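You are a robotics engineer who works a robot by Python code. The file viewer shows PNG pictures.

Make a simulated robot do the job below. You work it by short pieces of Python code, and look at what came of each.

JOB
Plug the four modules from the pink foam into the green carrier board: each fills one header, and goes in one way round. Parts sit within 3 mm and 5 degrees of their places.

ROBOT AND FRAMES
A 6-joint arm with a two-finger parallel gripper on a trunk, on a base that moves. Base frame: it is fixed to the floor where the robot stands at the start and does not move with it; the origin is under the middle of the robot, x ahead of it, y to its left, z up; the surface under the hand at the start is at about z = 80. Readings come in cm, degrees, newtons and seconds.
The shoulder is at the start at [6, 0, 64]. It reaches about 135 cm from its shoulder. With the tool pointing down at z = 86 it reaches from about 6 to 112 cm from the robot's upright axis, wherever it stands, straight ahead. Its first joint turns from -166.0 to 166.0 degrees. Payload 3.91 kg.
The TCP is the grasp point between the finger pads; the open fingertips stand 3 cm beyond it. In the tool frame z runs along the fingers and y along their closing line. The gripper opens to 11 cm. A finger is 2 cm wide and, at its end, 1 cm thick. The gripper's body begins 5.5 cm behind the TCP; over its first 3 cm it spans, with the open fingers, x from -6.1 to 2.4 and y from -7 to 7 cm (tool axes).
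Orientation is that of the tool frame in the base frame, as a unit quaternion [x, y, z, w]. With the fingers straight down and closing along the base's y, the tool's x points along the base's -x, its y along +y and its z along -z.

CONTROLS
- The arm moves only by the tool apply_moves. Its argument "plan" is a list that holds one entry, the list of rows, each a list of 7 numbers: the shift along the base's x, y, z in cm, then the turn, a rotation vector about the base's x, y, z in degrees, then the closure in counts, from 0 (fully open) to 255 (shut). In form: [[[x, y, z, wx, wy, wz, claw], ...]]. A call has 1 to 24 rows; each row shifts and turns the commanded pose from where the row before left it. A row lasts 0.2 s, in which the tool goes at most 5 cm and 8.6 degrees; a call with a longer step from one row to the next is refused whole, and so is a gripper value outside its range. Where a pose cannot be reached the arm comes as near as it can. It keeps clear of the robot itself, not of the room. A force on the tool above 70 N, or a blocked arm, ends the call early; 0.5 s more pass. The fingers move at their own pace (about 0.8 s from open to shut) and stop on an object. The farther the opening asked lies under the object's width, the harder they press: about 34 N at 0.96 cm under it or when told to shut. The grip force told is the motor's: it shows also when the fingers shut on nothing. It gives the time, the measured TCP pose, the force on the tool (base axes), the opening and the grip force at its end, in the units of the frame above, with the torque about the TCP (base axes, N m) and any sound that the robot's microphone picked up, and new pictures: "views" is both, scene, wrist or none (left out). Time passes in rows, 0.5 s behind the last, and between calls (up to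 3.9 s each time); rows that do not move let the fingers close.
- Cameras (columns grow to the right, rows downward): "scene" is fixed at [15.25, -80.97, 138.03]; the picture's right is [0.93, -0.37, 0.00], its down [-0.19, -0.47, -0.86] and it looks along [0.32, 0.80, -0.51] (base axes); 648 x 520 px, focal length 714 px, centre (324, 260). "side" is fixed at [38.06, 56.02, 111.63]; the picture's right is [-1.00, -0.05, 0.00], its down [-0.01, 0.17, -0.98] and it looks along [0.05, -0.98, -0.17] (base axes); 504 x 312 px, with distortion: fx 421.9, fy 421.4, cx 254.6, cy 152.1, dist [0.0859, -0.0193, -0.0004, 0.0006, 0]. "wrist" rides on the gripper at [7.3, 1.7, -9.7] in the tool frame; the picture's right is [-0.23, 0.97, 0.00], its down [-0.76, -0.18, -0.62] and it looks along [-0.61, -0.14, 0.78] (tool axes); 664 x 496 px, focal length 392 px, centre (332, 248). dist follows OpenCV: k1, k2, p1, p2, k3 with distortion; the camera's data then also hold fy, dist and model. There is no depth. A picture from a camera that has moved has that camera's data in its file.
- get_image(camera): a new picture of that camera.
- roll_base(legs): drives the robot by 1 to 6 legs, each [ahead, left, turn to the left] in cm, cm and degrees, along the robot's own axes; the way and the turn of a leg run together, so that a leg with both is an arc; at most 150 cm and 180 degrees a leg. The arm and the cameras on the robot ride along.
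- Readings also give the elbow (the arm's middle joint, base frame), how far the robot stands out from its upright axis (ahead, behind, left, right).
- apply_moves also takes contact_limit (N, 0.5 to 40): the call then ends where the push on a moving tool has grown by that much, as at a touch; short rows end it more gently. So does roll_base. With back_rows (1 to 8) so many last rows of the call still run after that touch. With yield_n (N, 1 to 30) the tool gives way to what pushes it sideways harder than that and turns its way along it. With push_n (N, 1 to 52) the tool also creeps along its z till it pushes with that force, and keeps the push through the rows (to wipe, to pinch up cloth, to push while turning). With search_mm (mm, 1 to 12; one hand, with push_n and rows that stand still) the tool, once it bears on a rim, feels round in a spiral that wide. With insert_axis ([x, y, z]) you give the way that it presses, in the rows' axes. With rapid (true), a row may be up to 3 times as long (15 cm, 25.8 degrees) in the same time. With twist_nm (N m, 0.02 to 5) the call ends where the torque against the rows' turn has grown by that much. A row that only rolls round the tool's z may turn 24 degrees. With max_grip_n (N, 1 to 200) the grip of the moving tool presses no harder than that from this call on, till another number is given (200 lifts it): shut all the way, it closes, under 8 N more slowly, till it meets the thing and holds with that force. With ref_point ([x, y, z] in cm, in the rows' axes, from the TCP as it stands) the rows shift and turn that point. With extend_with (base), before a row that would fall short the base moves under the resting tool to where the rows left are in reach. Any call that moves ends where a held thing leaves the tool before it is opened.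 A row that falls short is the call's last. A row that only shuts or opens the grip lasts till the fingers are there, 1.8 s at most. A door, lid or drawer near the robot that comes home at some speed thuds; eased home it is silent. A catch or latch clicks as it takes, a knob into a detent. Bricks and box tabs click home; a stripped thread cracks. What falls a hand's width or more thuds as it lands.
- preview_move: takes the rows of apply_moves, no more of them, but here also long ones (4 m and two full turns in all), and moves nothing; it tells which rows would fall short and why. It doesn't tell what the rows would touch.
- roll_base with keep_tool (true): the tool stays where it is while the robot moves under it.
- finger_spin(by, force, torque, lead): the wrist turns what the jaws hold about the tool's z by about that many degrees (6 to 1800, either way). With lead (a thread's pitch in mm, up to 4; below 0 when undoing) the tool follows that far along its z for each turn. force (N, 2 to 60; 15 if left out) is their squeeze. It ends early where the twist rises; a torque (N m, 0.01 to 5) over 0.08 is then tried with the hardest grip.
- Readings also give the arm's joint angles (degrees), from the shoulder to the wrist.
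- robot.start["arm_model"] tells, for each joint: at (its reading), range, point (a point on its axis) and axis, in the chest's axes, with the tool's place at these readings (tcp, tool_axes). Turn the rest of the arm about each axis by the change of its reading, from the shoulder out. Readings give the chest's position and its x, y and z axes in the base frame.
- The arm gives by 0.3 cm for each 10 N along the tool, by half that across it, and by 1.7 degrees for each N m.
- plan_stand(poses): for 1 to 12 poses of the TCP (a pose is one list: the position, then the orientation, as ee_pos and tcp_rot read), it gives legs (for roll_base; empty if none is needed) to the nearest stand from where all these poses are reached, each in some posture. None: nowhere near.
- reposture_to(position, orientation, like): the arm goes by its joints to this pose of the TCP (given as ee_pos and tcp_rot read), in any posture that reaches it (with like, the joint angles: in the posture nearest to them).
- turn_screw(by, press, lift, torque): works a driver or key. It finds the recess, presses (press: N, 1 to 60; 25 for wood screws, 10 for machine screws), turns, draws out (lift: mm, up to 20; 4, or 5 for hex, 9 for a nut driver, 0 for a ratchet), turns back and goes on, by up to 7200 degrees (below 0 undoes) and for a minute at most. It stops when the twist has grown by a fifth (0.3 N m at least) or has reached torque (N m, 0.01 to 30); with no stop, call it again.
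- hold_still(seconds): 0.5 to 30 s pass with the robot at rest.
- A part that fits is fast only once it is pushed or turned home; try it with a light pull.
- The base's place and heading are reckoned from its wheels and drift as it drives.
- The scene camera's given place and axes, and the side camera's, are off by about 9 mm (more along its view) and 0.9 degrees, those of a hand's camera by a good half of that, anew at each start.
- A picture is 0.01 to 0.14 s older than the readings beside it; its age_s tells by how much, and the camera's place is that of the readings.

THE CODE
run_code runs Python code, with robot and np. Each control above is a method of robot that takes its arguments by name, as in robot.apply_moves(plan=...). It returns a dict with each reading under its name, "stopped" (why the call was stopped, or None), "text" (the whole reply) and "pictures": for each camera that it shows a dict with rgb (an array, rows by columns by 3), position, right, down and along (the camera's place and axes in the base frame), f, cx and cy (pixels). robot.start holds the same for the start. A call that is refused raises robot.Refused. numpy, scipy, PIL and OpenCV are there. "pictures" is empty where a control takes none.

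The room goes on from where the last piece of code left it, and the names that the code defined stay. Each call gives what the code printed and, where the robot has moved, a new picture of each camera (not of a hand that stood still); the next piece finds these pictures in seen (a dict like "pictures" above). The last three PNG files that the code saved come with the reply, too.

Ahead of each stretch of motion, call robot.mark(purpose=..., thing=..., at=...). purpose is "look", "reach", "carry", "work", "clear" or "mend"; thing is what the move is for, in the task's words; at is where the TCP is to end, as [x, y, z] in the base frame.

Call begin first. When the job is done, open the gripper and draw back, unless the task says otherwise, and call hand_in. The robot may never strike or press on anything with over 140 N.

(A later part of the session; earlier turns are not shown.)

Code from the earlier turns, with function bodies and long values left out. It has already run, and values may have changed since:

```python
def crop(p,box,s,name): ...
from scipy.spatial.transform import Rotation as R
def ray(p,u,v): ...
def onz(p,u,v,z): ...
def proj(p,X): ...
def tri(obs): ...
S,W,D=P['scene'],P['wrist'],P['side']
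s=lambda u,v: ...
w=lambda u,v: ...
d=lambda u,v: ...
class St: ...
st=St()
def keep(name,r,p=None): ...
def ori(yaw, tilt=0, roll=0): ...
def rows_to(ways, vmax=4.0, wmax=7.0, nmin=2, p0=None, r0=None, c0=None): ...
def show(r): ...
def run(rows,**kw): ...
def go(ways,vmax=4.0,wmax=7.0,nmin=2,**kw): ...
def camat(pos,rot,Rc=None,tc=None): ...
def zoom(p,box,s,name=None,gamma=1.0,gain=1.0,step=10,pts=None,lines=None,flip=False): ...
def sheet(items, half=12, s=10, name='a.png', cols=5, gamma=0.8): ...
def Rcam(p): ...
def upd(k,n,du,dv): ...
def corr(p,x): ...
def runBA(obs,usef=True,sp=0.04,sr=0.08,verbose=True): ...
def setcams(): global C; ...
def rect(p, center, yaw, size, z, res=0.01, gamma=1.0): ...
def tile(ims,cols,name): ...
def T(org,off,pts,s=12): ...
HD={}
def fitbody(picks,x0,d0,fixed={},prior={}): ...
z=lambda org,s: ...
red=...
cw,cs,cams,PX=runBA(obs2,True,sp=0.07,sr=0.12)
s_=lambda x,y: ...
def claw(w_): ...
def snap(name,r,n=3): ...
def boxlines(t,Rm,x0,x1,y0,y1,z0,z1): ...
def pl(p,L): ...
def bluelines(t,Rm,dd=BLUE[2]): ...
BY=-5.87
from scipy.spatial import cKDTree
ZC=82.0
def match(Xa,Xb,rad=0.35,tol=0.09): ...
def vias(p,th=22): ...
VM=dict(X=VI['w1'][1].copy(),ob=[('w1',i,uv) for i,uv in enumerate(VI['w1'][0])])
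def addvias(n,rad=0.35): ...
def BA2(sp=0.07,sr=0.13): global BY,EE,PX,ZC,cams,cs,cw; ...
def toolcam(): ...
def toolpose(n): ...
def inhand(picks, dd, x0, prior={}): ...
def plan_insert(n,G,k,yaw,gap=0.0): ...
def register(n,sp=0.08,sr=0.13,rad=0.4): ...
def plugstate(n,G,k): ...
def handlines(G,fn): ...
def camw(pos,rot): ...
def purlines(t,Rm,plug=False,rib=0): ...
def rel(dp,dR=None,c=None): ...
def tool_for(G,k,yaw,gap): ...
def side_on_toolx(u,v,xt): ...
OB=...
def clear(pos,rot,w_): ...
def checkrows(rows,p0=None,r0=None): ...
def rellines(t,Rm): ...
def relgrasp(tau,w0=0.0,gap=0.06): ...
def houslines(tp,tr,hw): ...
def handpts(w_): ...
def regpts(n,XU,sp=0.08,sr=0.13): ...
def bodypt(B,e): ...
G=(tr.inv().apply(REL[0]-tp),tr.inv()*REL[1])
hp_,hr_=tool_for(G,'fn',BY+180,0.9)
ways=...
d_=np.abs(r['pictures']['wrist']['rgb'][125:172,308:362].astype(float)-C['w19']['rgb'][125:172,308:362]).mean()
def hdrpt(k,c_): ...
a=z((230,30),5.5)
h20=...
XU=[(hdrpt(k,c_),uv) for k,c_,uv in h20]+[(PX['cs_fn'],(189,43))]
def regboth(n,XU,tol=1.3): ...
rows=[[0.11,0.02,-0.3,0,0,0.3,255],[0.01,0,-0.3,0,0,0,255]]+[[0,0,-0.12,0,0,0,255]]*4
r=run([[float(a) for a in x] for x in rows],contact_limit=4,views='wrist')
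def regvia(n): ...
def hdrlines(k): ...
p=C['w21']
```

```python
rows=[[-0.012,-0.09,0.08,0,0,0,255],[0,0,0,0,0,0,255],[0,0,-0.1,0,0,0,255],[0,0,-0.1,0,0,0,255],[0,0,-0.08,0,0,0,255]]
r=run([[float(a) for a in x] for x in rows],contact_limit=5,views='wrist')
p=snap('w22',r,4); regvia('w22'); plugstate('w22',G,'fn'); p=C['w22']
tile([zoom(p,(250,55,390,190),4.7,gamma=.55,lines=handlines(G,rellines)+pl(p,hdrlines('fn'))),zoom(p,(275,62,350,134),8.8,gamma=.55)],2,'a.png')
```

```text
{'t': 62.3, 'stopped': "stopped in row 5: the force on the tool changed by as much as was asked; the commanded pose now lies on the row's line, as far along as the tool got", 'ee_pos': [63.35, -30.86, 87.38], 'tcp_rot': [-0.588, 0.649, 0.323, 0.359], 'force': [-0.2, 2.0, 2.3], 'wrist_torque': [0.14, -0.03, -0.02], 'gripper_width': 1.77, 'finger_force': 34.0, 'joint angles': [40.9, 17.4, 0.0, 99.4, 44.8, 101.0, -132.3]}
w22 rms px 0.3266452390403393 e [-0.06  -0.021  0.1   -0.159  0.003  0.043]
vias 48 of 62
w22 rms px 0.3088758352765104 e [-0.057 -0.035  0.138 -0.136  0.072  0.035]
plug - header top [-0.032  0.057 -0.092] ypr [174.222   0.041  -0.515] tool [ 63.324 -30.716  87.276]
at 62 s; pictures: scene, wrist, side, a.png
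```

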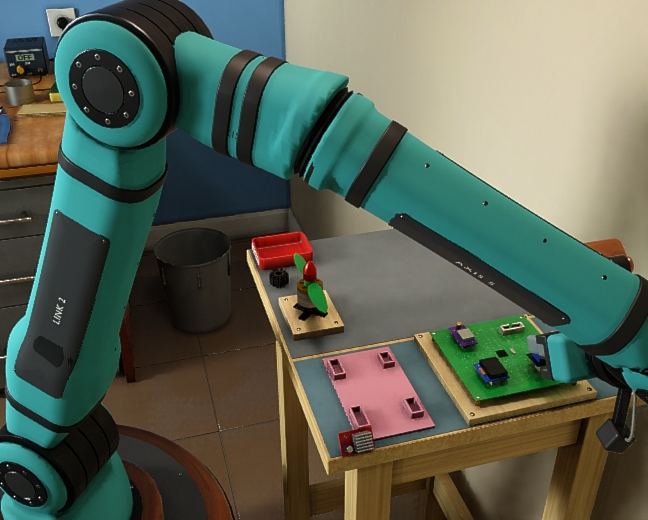

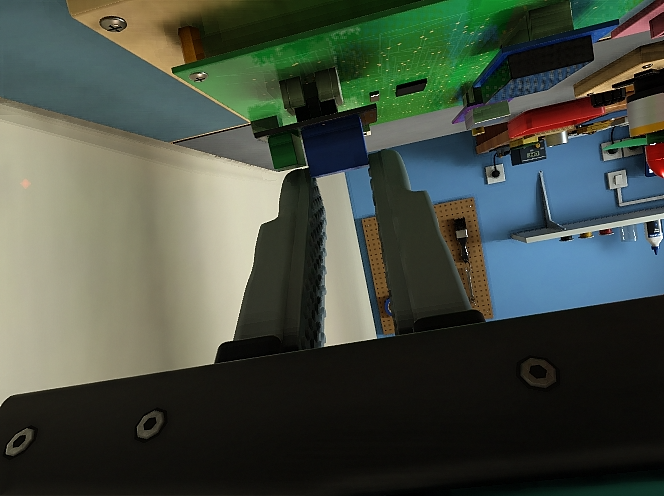

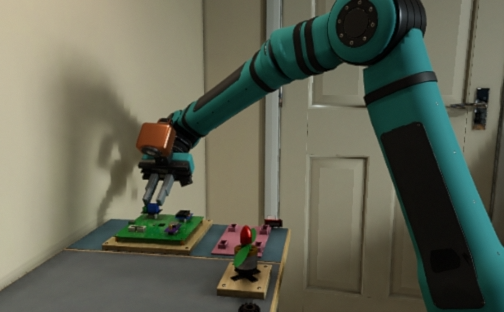

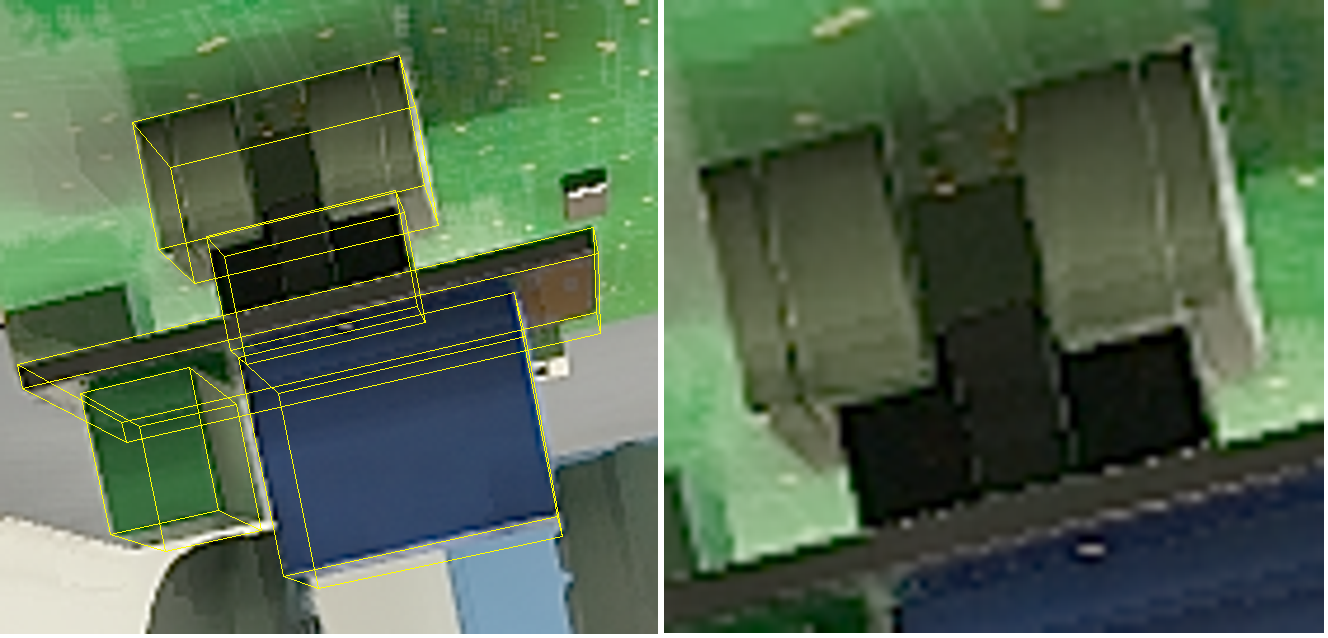

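```python
robot.mark(purpose='work',thing='the relay module, pressed into its header',at=[63.35,-30.85,86.65])
r=run([[0,0.004,-0.12,0,0,0,255]]*7,contact_limit=13,views='wrist')
p=snap('w23',r,4); regvia('w23'); plugstate('w23',G,'fn'); p=C['w23']
tile([zoom(p,(250,55,390,190),4.7,gamma=.55,lines=handlines(G,rellines)+pl(p,hdrlines('fn'))),zoom(p,(275,72,350,144),8.8,gamma=.55)],2,'a.png')
```

```text
{'t': 64.1, 'stopped': None, 'ee_pos': [63.34, -30.78, 86.8], 'tcp_rot': [-0.588, 0.648, 0.324, 0.359], 'force': [0.7, 2.6, 11.2], 'wrist_torque': [0.33, -0.04, 0.02], 'gripper_width': 1.77, 'finger_force': 33.8, 'joint angles': [40.9, 17.8, 0.0, 99.6, 44.8, 100.7, -132.6]}
  >> heard: snap
w23 rms px 0.2682199566585545 e [-0.043  0.206  0.043  0.02   0.026  0.007]
vias 32 of 61
w23 rms px 0.2778584054701215 e [-0.044  0.179  0.116  0.044  0.103  0.065]
plug - header top [-0.019 -0.038 -0.617] ypr [174.328   0.001  -0.555] tool [ 63.343 -30.816  86.749]
at 64 s; pictures: scene, wrist, side, a.png
```

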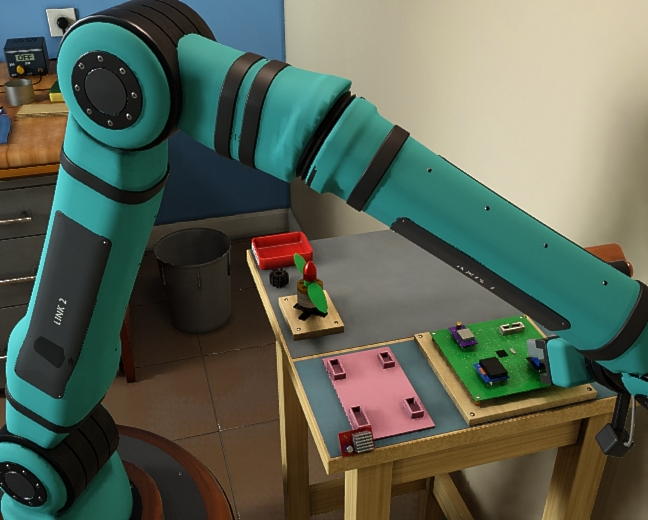

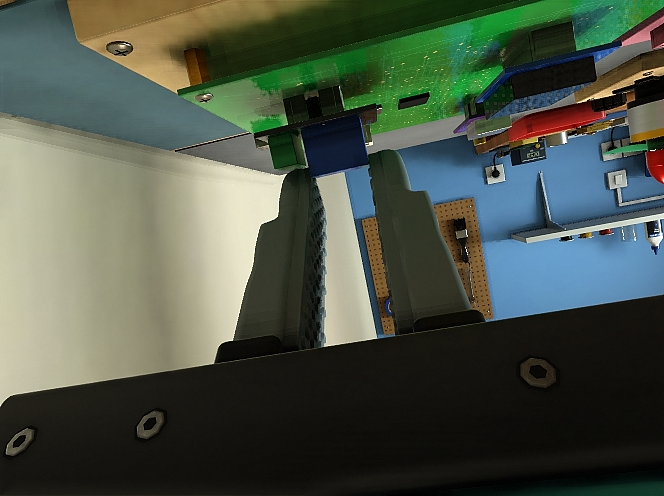

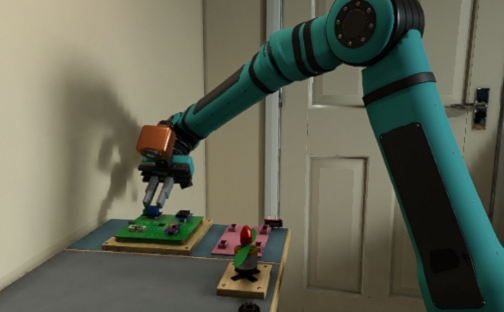

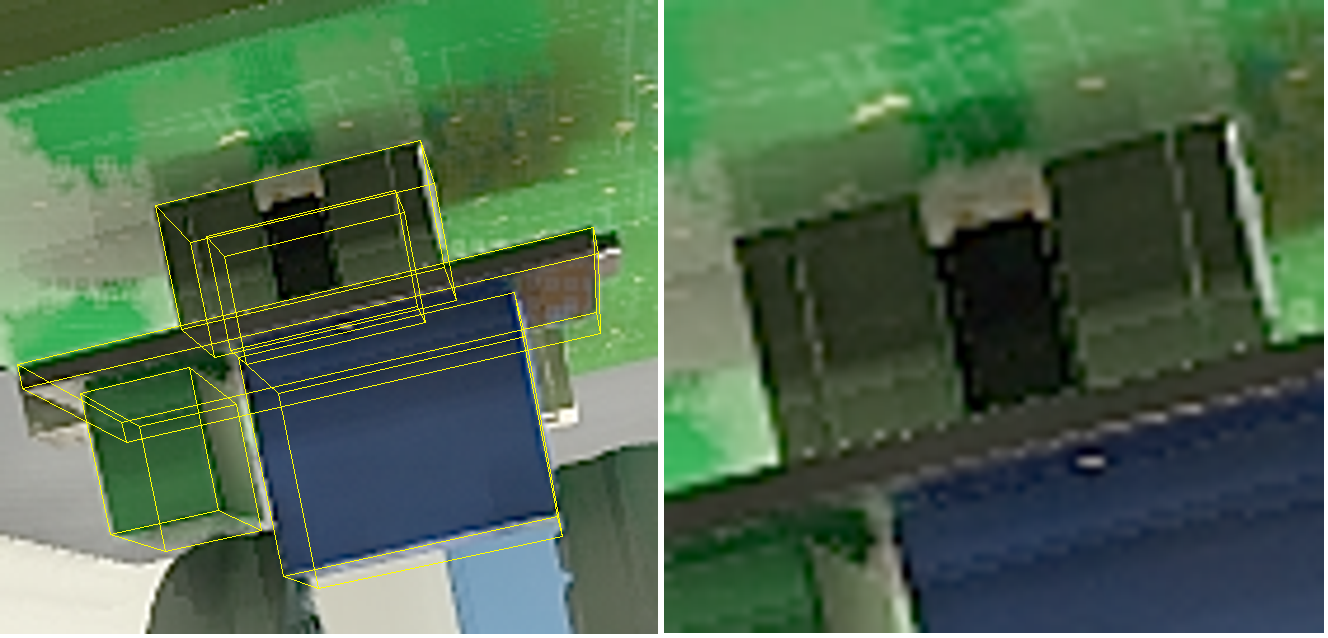

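```python
r=run([[0,0.015,-0.12,0,0,0,255]]*4+[[0,0,0,0,0,0,255]],contact_limit=11,views='wrist')
p=snap('w24',r,4); regvia('w24'); plugstate('w24',G,'fn'); p=C['w24']
tile([zoom(p,(250,55,390,190),4.7,gamma=.55,lines=handlines(G,rellines)+pl(p,hdrlines('fn'))),zoom(p,(275,72,350,144),8.8,gamma=.55)],2,'a.png')
```

```text
{'t': 65.6, 'stopped': "stopped in row 5: the force on the tool changed by as much as was asked; the commanded pose now lies on the row's line, as far along as the tool got", 'ee_pos': [63.32, -30.94, 86.7], 'tcp_rot': [-0.586, 0.646, 0.329, 0.362], 'force': [0.9, 3.1, 4.3], 'wrist_torque': [0.19, 0.01, -0.01], 'gripper_width': 1.77, 'finger_force': 34.1, 'joint angles': [41.1, 18.0, 0.0, 99.6, 45.2, 101.2, -132.7]}
w24 rms px 0.39757245115868534 e [-0.027  0.093  0.037 -0.02  -0.034  0.021]
vias 33 of 58
w24 rms px 0.4394439387101996 e [-0.027  0.078  0.08   0.038 -0.021  0.064]
plug - header top [-0.033 -0.102 -0.67 ] ypr [174.174  -0.144  -1.359] tool [ 63.33  -30.941  86.67 ]
at 66 s; pictures: scene, wrist, side, a.png
```

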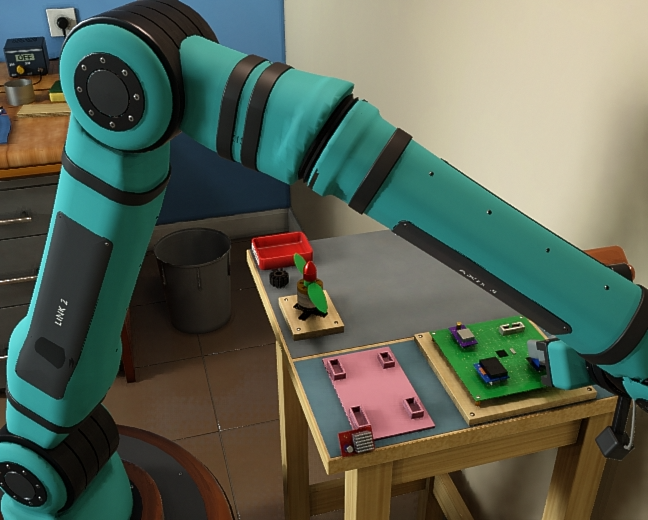

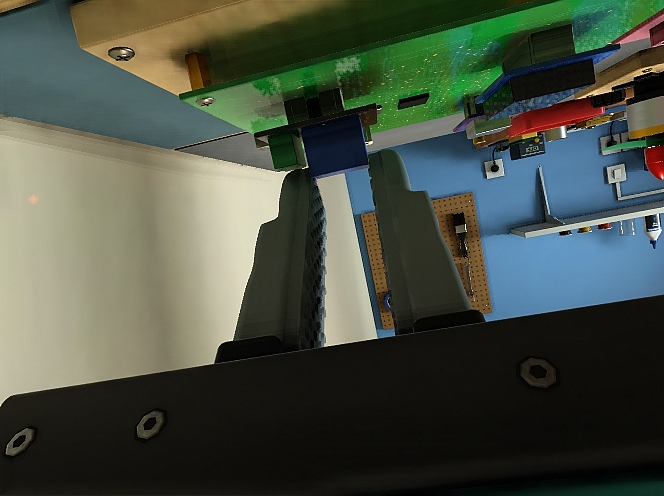

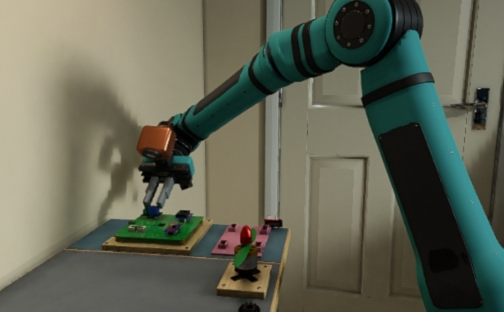

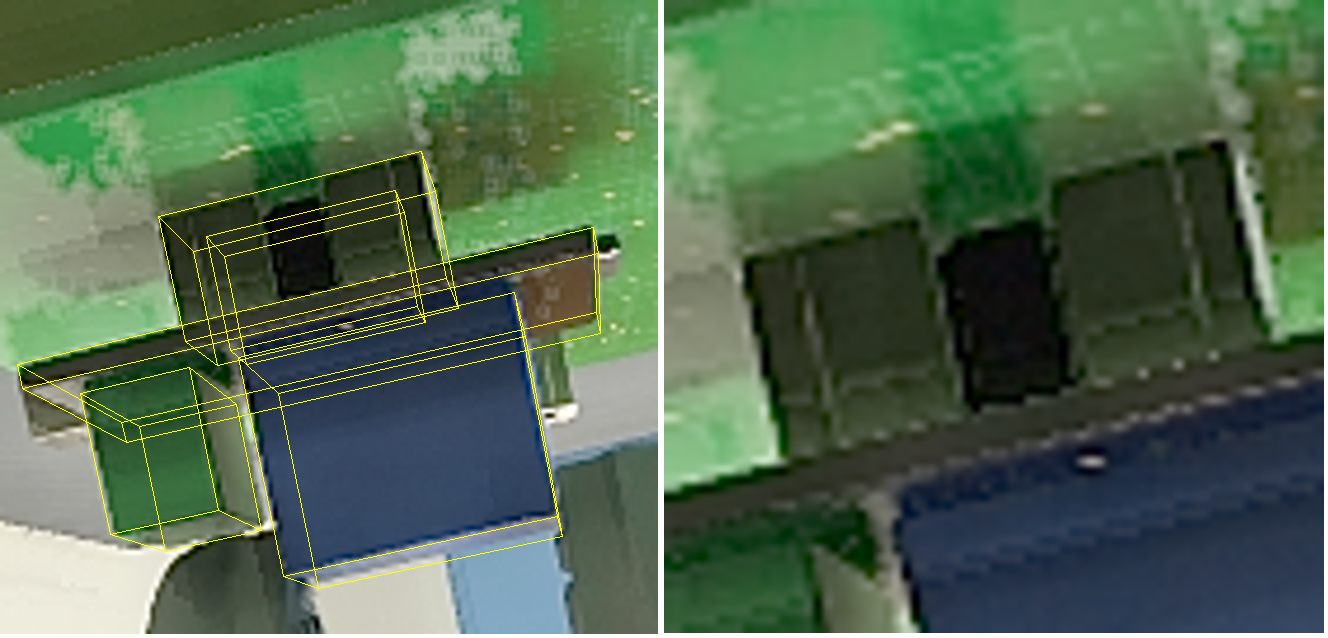

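```python
def seat(k,yaw,dz=0): return np.array([HD[k][0],HD[k][1],ZC+HD[k][6]+0.16+dz]),R.from_euler('z',yaw,degrees=True)
print(ZC,HD['fn'][6])
p=C['w16']
i1=zoom(p,(0,175,170,260),7.5,gamma=.55,lines=pl(p,purlines(*seat('np',BY+90))+bluelines(*seat('nn',BY-90))))
p=C['w24']
i2=zoom(p,(455,15,625,140),7.5,gamma=.55,lines=pl(p,bluelines(*seat('nn',BY-90))+hdrlines('nn')))
i1.save('a.png'); i2.save('b.png')
zoom(p,(248,78,392,184),9,'c.png',gamma=.5,lines=pl(p,rellines(*seat('fn',BY+180))))
```

```text
82.09639757783377 0.839880962547671
at 66 s; pictures: a.png, b.png, c.png
```

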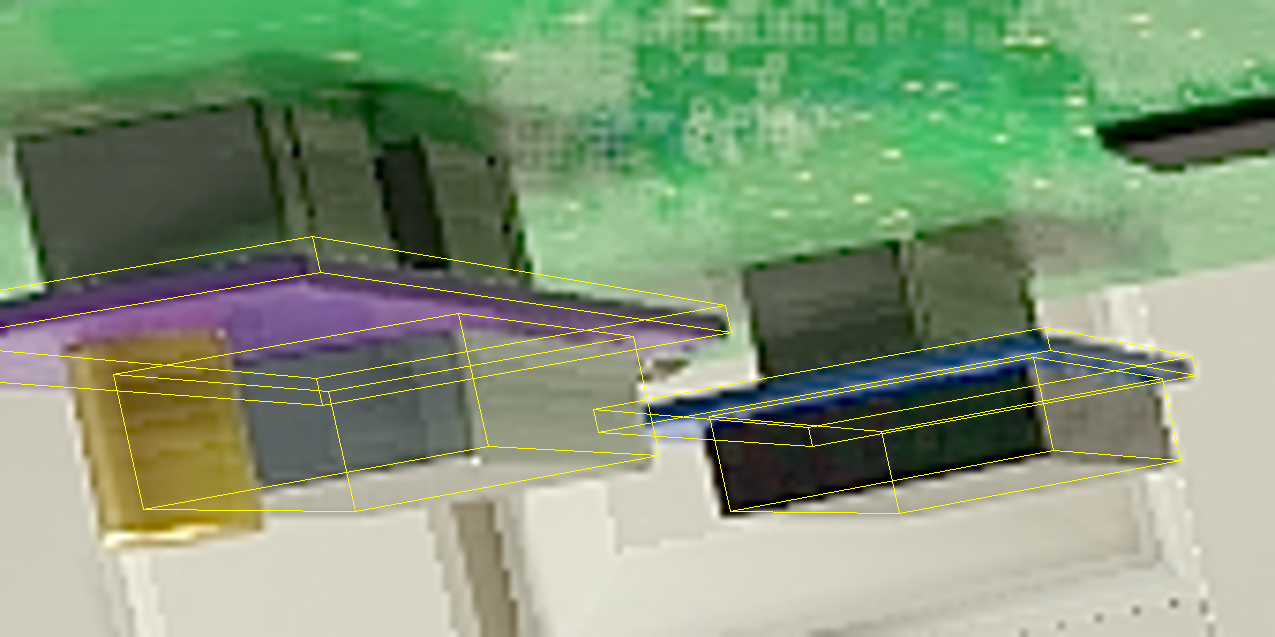

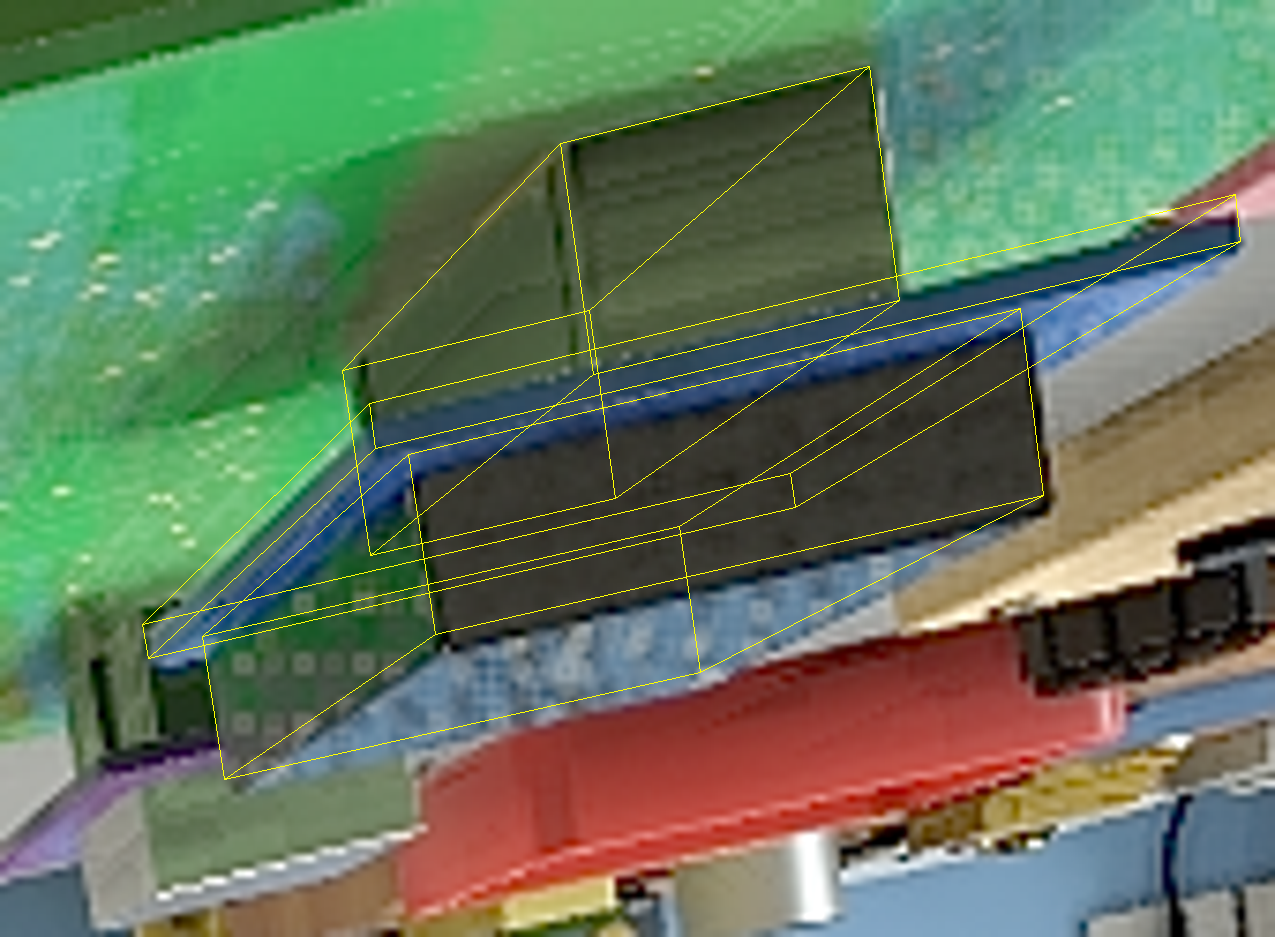

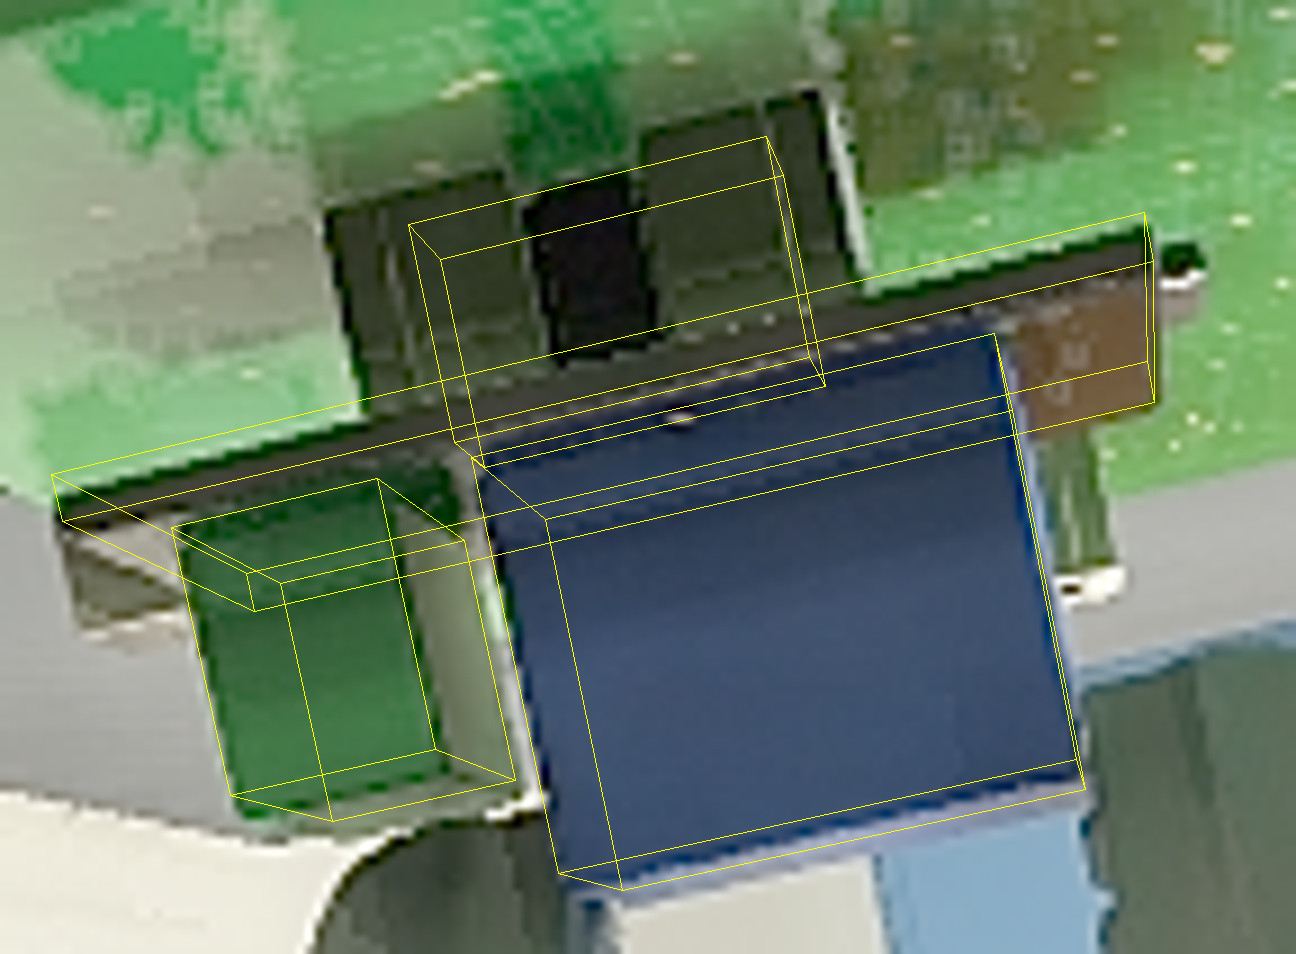

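```python
RED=fitbody(red,[39,-31,81,-5,0,45],dict(L=3.4,W=2.4,t=.16,l=2.2,w=.5,h=1.0,px=0,py=0,k=.3,kd=.12))
def redlines(t,Rm):
    dd=RED[2]; return boxlines(t,Rm,-dd['L']/2,dd['L']/2,-dd['W']/2,dd['W']/2,-.16,0)+boxlines(t,Rm,-dd['l']/2,dd['l']/2,-.29,.29,-.94,-.16)
print('scene change at red',np.abs(seen['scene']['rgb'][420:460,335:380].astype(float)-S['rgb'][420:460,335:380]).mean())
OB.append((np.r_[HD['fn'][:2],0],1.9,1.3,84.65,'relay'))
t,Rm,dd=RED; g=Rm*ori(90); gp=t+Rm.apply([0,0.3,2.5]); nR=Rm.apply([0,0,1])
print(gp,[(gp+g.apply([x,y,3])).round(2).tolist() for x in (-1,1) for y in (-3.3,2.3,3.3)])
hov=gp+3.0*nR
robot.mark(purpose='clear',thing='the relay module',at=[63.3,-31.5,89])
r=run([[0,0.03,0.1,0,0,0,255],[0,0,0,0,0,0,claw(2.8)],[0,-0.1,0.8,0,0,0,claw(2.8)],[0,-0.6,1.3,0,0,0,claw(2.8)]],views='wrist')
p=snap('w25',r,3)
ways=[([60,-34,89.5],st.rot,claw(3.2)),([43,-36.5,87],g,claw(4.7)),(hov,g,claw(4.7))]
rows=rows_to(ways,vmax=3); checkrows(rows); pv=robot.preview_move(plan=[rows])['text']; print(pv)
if 'every row' in pv and not r['stopped']:
    robot.mark(purpose='reach',thing='the red driver module',at=gp.tolist())
    r=run(rows,views='wrist'); p=snap('w26',r,4)
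    zoom(p,(230,50,450,230),5.5,'a.png',gamma=.6,lines=pl(p,redlines(*RED[:2])))
```

```text
pos [ 38.578 -30.537  81.096] ypr [-4.83   0.223 54.713] {'L': np.float64(3.779), 'W': np.float64(2.551), 't': np.float64(0.16), 'l': np.float64(2.476), 'w': np.float64(0.573), 'h': np.float64(0.923), 'px': np.float64(-0.02), 'py': np.float64(-0.001), 'k': np.float64(0.216), 'kd': np.float64(0.144)}
resid [('s0', '(L/2,W/2,0)', [0.2, 1.4])]
scene change at red 5.368333333333333
[ 38.428 -32.398  82.785] [[41.97, -29.66, 81.86], [36.39, -29.19, 81.88], [35.39, -29.1, 81.88], [41.86, -30.81, 80.22], [36.28, -30.34, 80.24], [35.29, -30.26, 80.25]]
{'t': 67.1, 'stopped': None, 'ee_pos': [63.45, -31.75, 88.71], 'tcp_rot': [-0.588, 0.648, 0.324, 0.36], 'force': [-0.8, -0.2, 0.7], 'wrist_torque': [0.01, 0.01, 0.03], 'gripper_width': 2.77, 'finger_force': 0.1, 'joint angles': [41.4, 17.5, 0.0, 97.7, 45.0, 102.6, -131.4]}
12 rows; wall (5.36, 'wrist', 0) things [(1.8, 'finger', 'relay', 0), (2.56, 'finger', 'relay', 1), (2.74, 'finger', 'table', 11)]
every row is in reach
{'t': 70.0, 'stopped': None, 'ee_pos': [38.11, -34.71, 84.6], 'tcp_rot': [-0.6, 0.654, 0.314, 0.338], 'force': [-0.1, 0.2, -0.6], 'wrist_torque': [-0.03, 0.01, 0.02], 'gripper_width': 4.64, 'finger_force': 0.1, 'joint angles': [59.1, 6.4, 0.0, 116.4, 29.4, 104.3, -149.6]}
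at 70 s; pictures: scene, wrist, side, a.png
```

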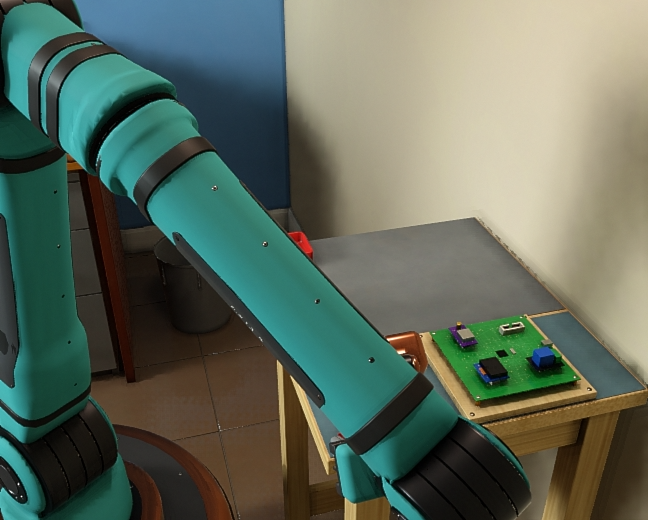

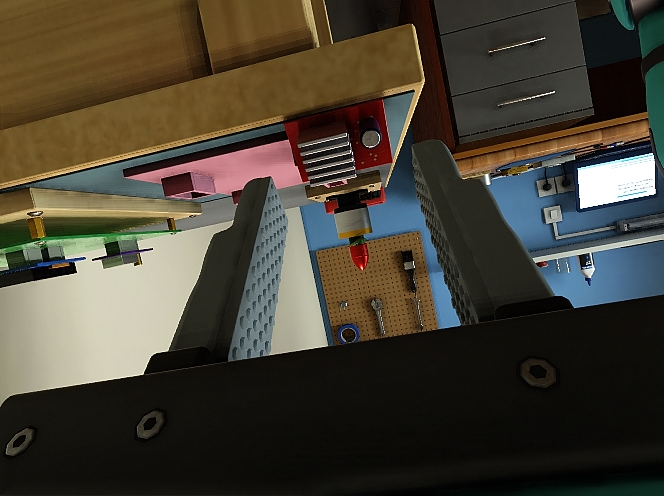

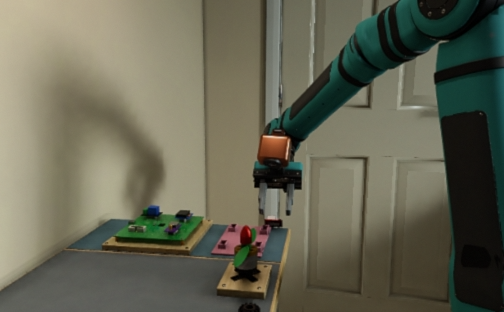

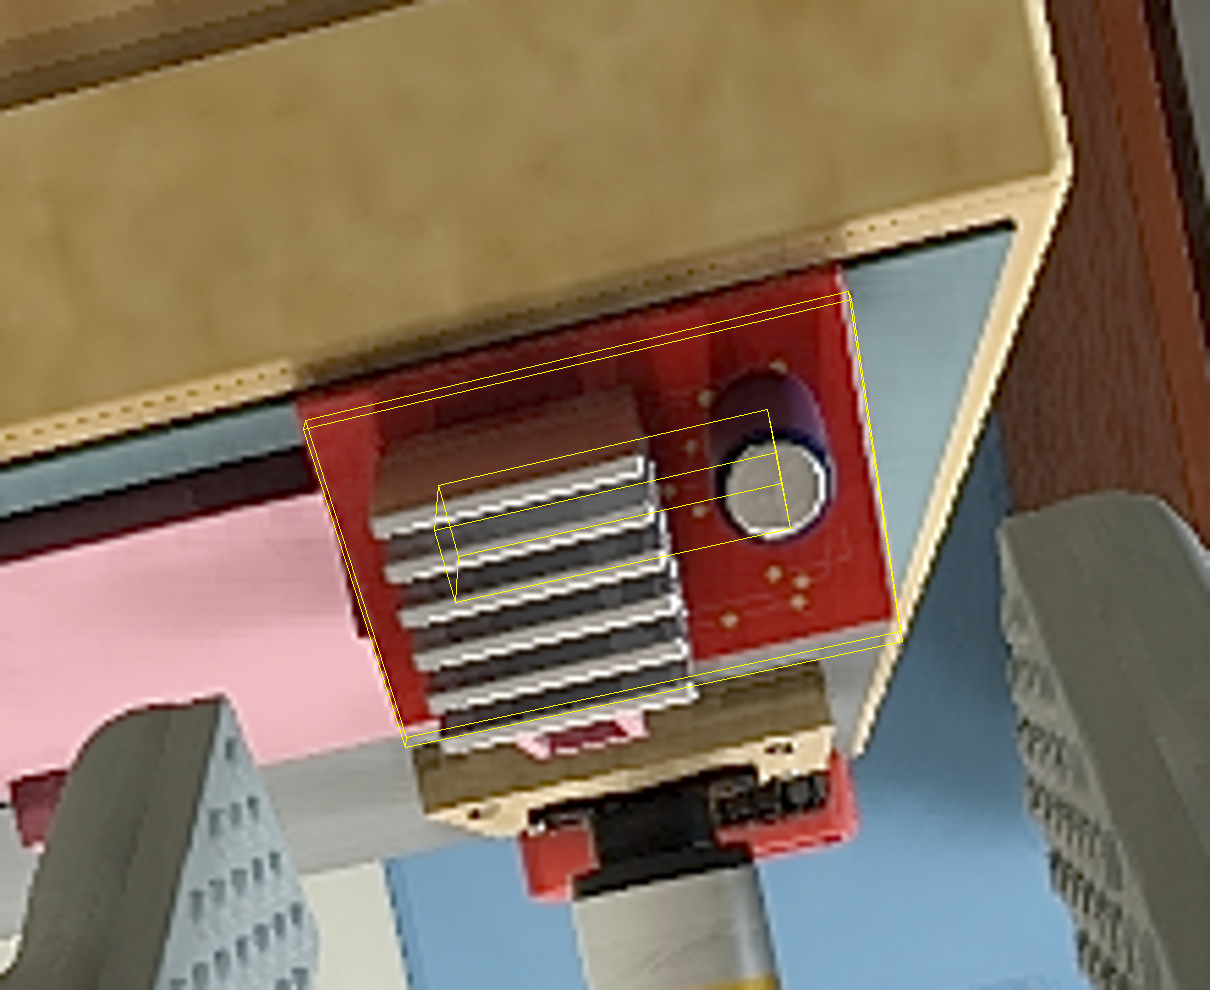

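```python
a=z((230,50),5.5); p=C['w26']
r26=[('(L/2,-W/2,0)',a(294,400)),('(-L/2,-W/2,0)',a(842,270)),('(-L/2,W/2,0)',a(898,618)),('(L/2,W/2,0)',a(402,726))]
regpts('w26',[(bodypt(RED,e),uv) for e,uv in r26]); p=C['w26']
it=[(e,p,*uv) for e,uv in r26]+[(k,p,*proj(p,PX[k])[0]) for k in ('ws_nn','ws_np','foam_fn','ps1','ps2')]
sheet(it,10,11,'a.png',5,gamma=.6)
tp,tr=toolpose('w26'); print('tool',tp,'dp',gp-tp,np.degrees((g*tr.inv()).as_rotvec()))
tile([zoom(C['w25'],(270,20,400,130),9,gamma=.55,lines=None)],1,'b.png')
```

```text
w26 rms px 0.3536663474520135 e [ 0.049  0.166  0.059  0.001 -0.02   0.028]
tool [ 38.239 -34.552  84.634] dp [ 0.189  2.154 -1.849] [-0.165  0.1   -0.139]
at 70 s; pictures: a.png, b.png
```

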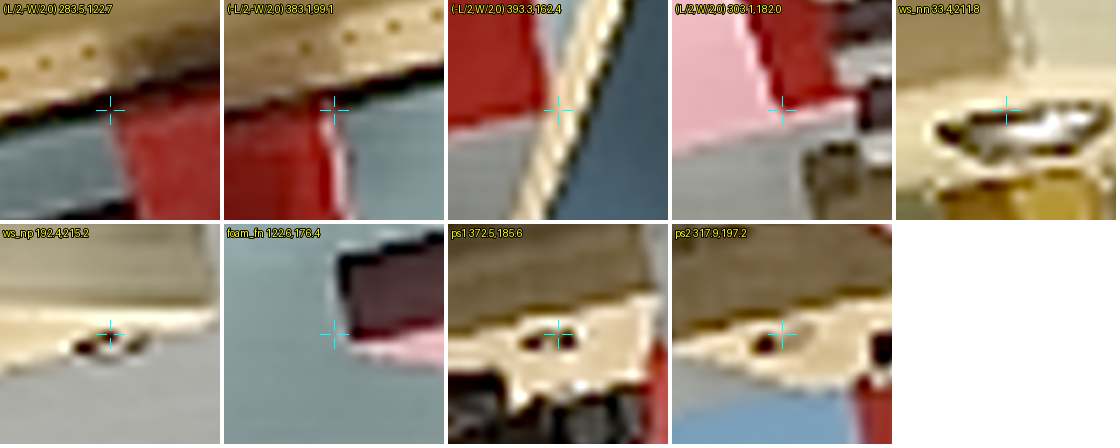

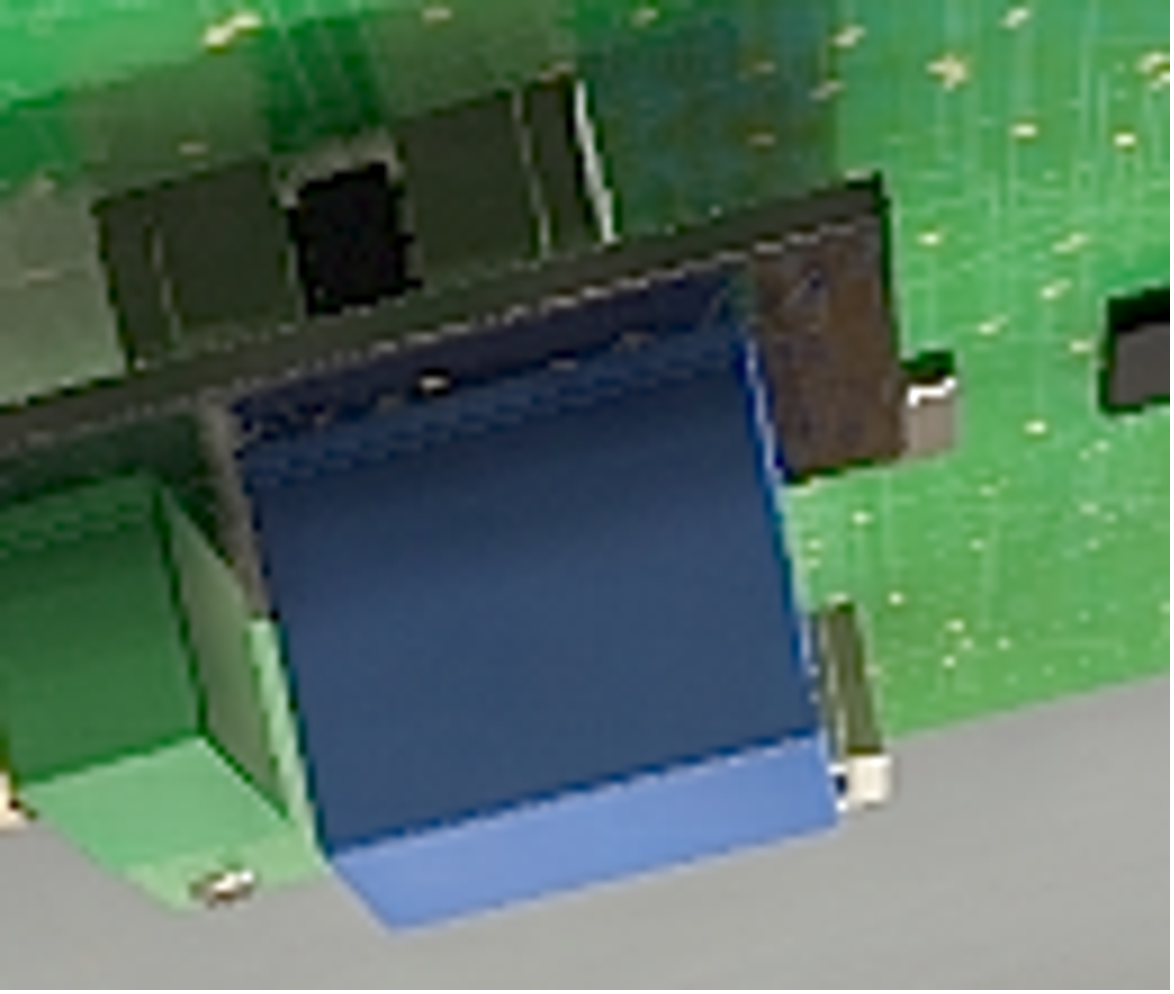

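```python
XU=[(bodypt(RED,e),(uv[0]+d_[0],uv[1]+d_[1])) for (e,uv),d_ in zip(r26,[(0.2,0.2),(-.2,0),(-.3,0),(-.3,.2)])]+[(PX['ws_nn'],(34.9,213.6)),(PX['ws_np'],(192.4,216.0)),(PX['foam_fn'],(124.0,177.3)),(PX['ps1'],(371.8,186.3)),(PX['ps2'],(317.9,197.8))]
regpts('w26',XU); tp,tr=toolpose('w26'); dp=gp-tp; print(tp,dp,np.degrees((g*tr.inv()).as_rotvec()))
r=go([rel(dp+1.8*nR,None,claw(4.65)),rel(dp,None,claw(4.65))],vmax=0.9,contact_limit=3,views='wrist'); p=snap('w27',r,4)
zoom(p,(240,90,460,270),5.5,'a.png',gamma=.6,lines=pl(p,redlines(*RED[:2])))
```

```text
w26 rms px 0.34433913477931066 e [ 0.031  0.187 -0.019  0.129  0.019  0.263]
[ 38.243 -34.633  84.647] [ 0.185  2.235 -1.862] [-0.102 -0.153 -0.212]
{'t': 71.9, 'stopped': None, 'ee_pos': [38.38, -32.36, 82.95], 'tcp_rot': [-0.6, 0.654, 0.314, 0.338], 'force': [1.0, 0.4, 0.0], 'wrist_torque': [0.0, -0.03, -0.03], 'gripper_width': 4.64, 'finger_force': 0.1, 'joint angles': [57.7, 5.7, 0.0, 119.4, 30.0, 101.8, -149.7]}
at 72 s; pictures: scene, wrist, side, a.png
```

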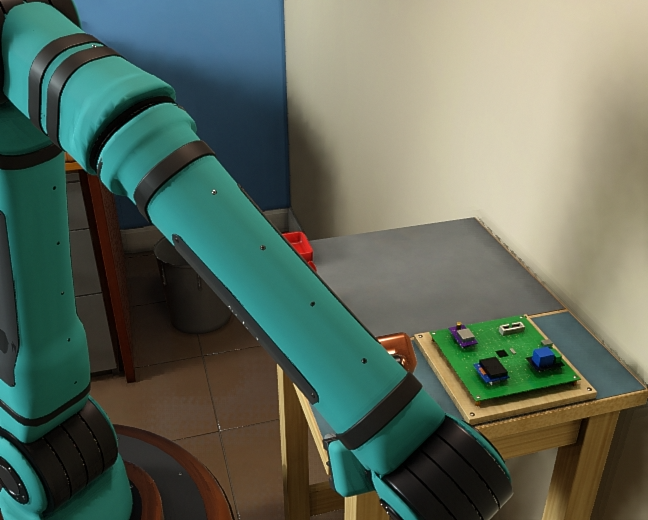

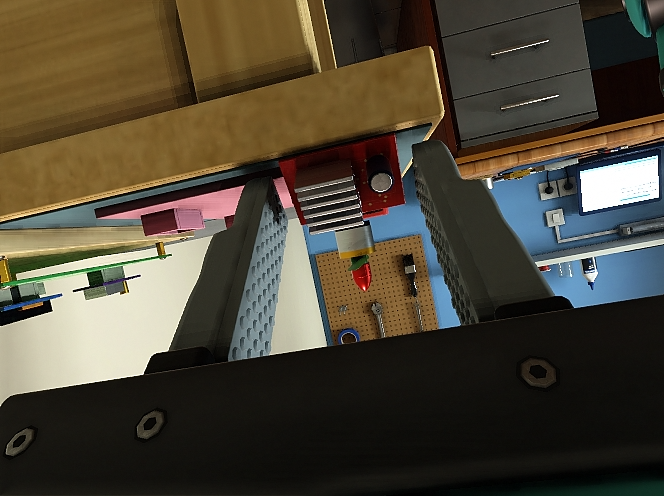

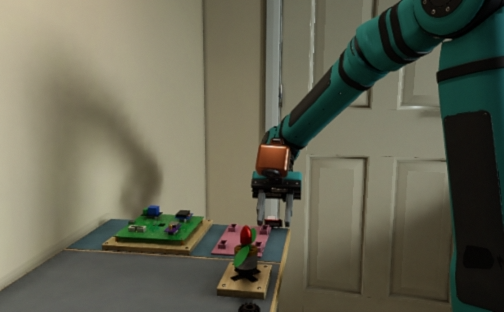

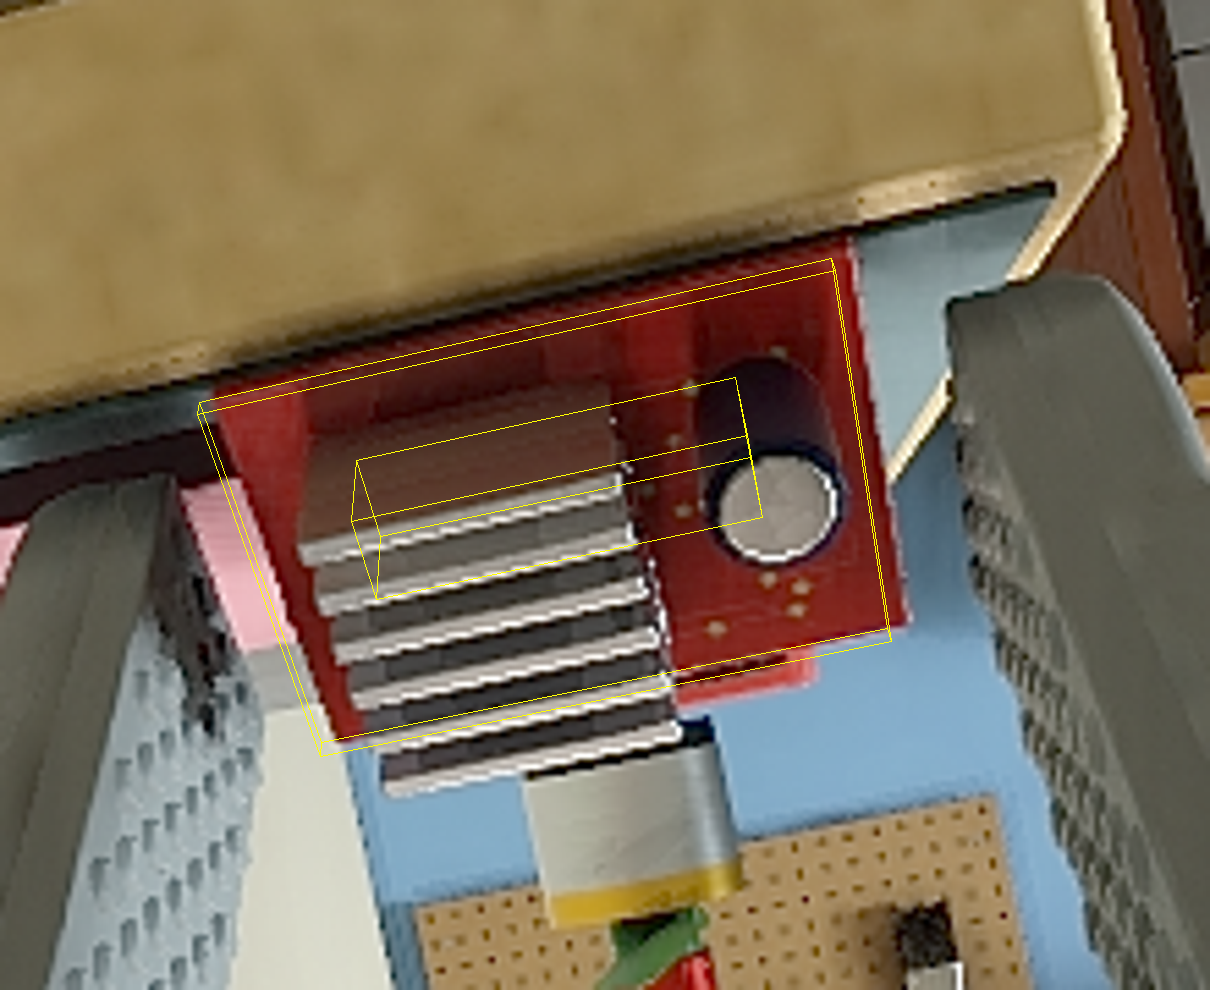

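```python
a=z((240,90),5.5)
r27=[('(L/2,-W/2,0)',a(211,397)),('(-L/2,-W/2,0)',a(855,248)),('(-L/2,W/2,0)',a(911,622)),('(L/2,W/2,0)',a(336,742))]
G=inhand(r27,RED[2],[0.3,0,-2.5,-90,0,0],{3:(-90,.5),4:(0,.5),5:(0,.7)})
ct=toolcam()
for w_ in (4.64,4.74): print(proj(ct,[[.975,-w_/2,3.03],[.975,w_/2,3.03]]))
print(a(173,478),a(948,303))
```

```text
in hand [ -0.391   0.024  -2.5   -89.796  -0.127  -0.308] sd [0.021 0.007 0.039 0.215 0.408 0.522] max px 0.2159236202714112
[[273.874 175.543]
 [408.684 145.489]]
[[272.493 175.85 ]
 [410.213 145.149]]
(271.45454545454544, 176.9090909090909) (412.3636363636364, 145.0909090909091)
at 72 s; pictures: none, as the robot has not moved
```

```python
r=run([[0,0,0,0,0,0,claw(4.05)],[0,0,0,0,0,0,claw(3.2)],[0,0,0,0,0,0,255]],views='wrist'); p=snap('w28',r,4)
zoom(p,(240,90,460,270),5.5,'a.png',gamma=.6,lines=handlines(G,redlines))
```

```text
{'t': 73.4, 'stopped': None, 'ee_pos': [38.41, -32.33, 82.95], 'tcp_rot': [-0.599, 0.654, 0.315, 0.339], 'force': [0.2, 0.3, 0.5], 'wrist_torque': [0.01, -0.02, 0.02], 'gripper_width': 3.69, 'finger_force': 33.8, 'joint angles': [57.7, 5.7, 0.0, 119.4, 30.1, 101.9, -149.6]}
at 73 s; pictures: scene, wrist, side, a.png
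```

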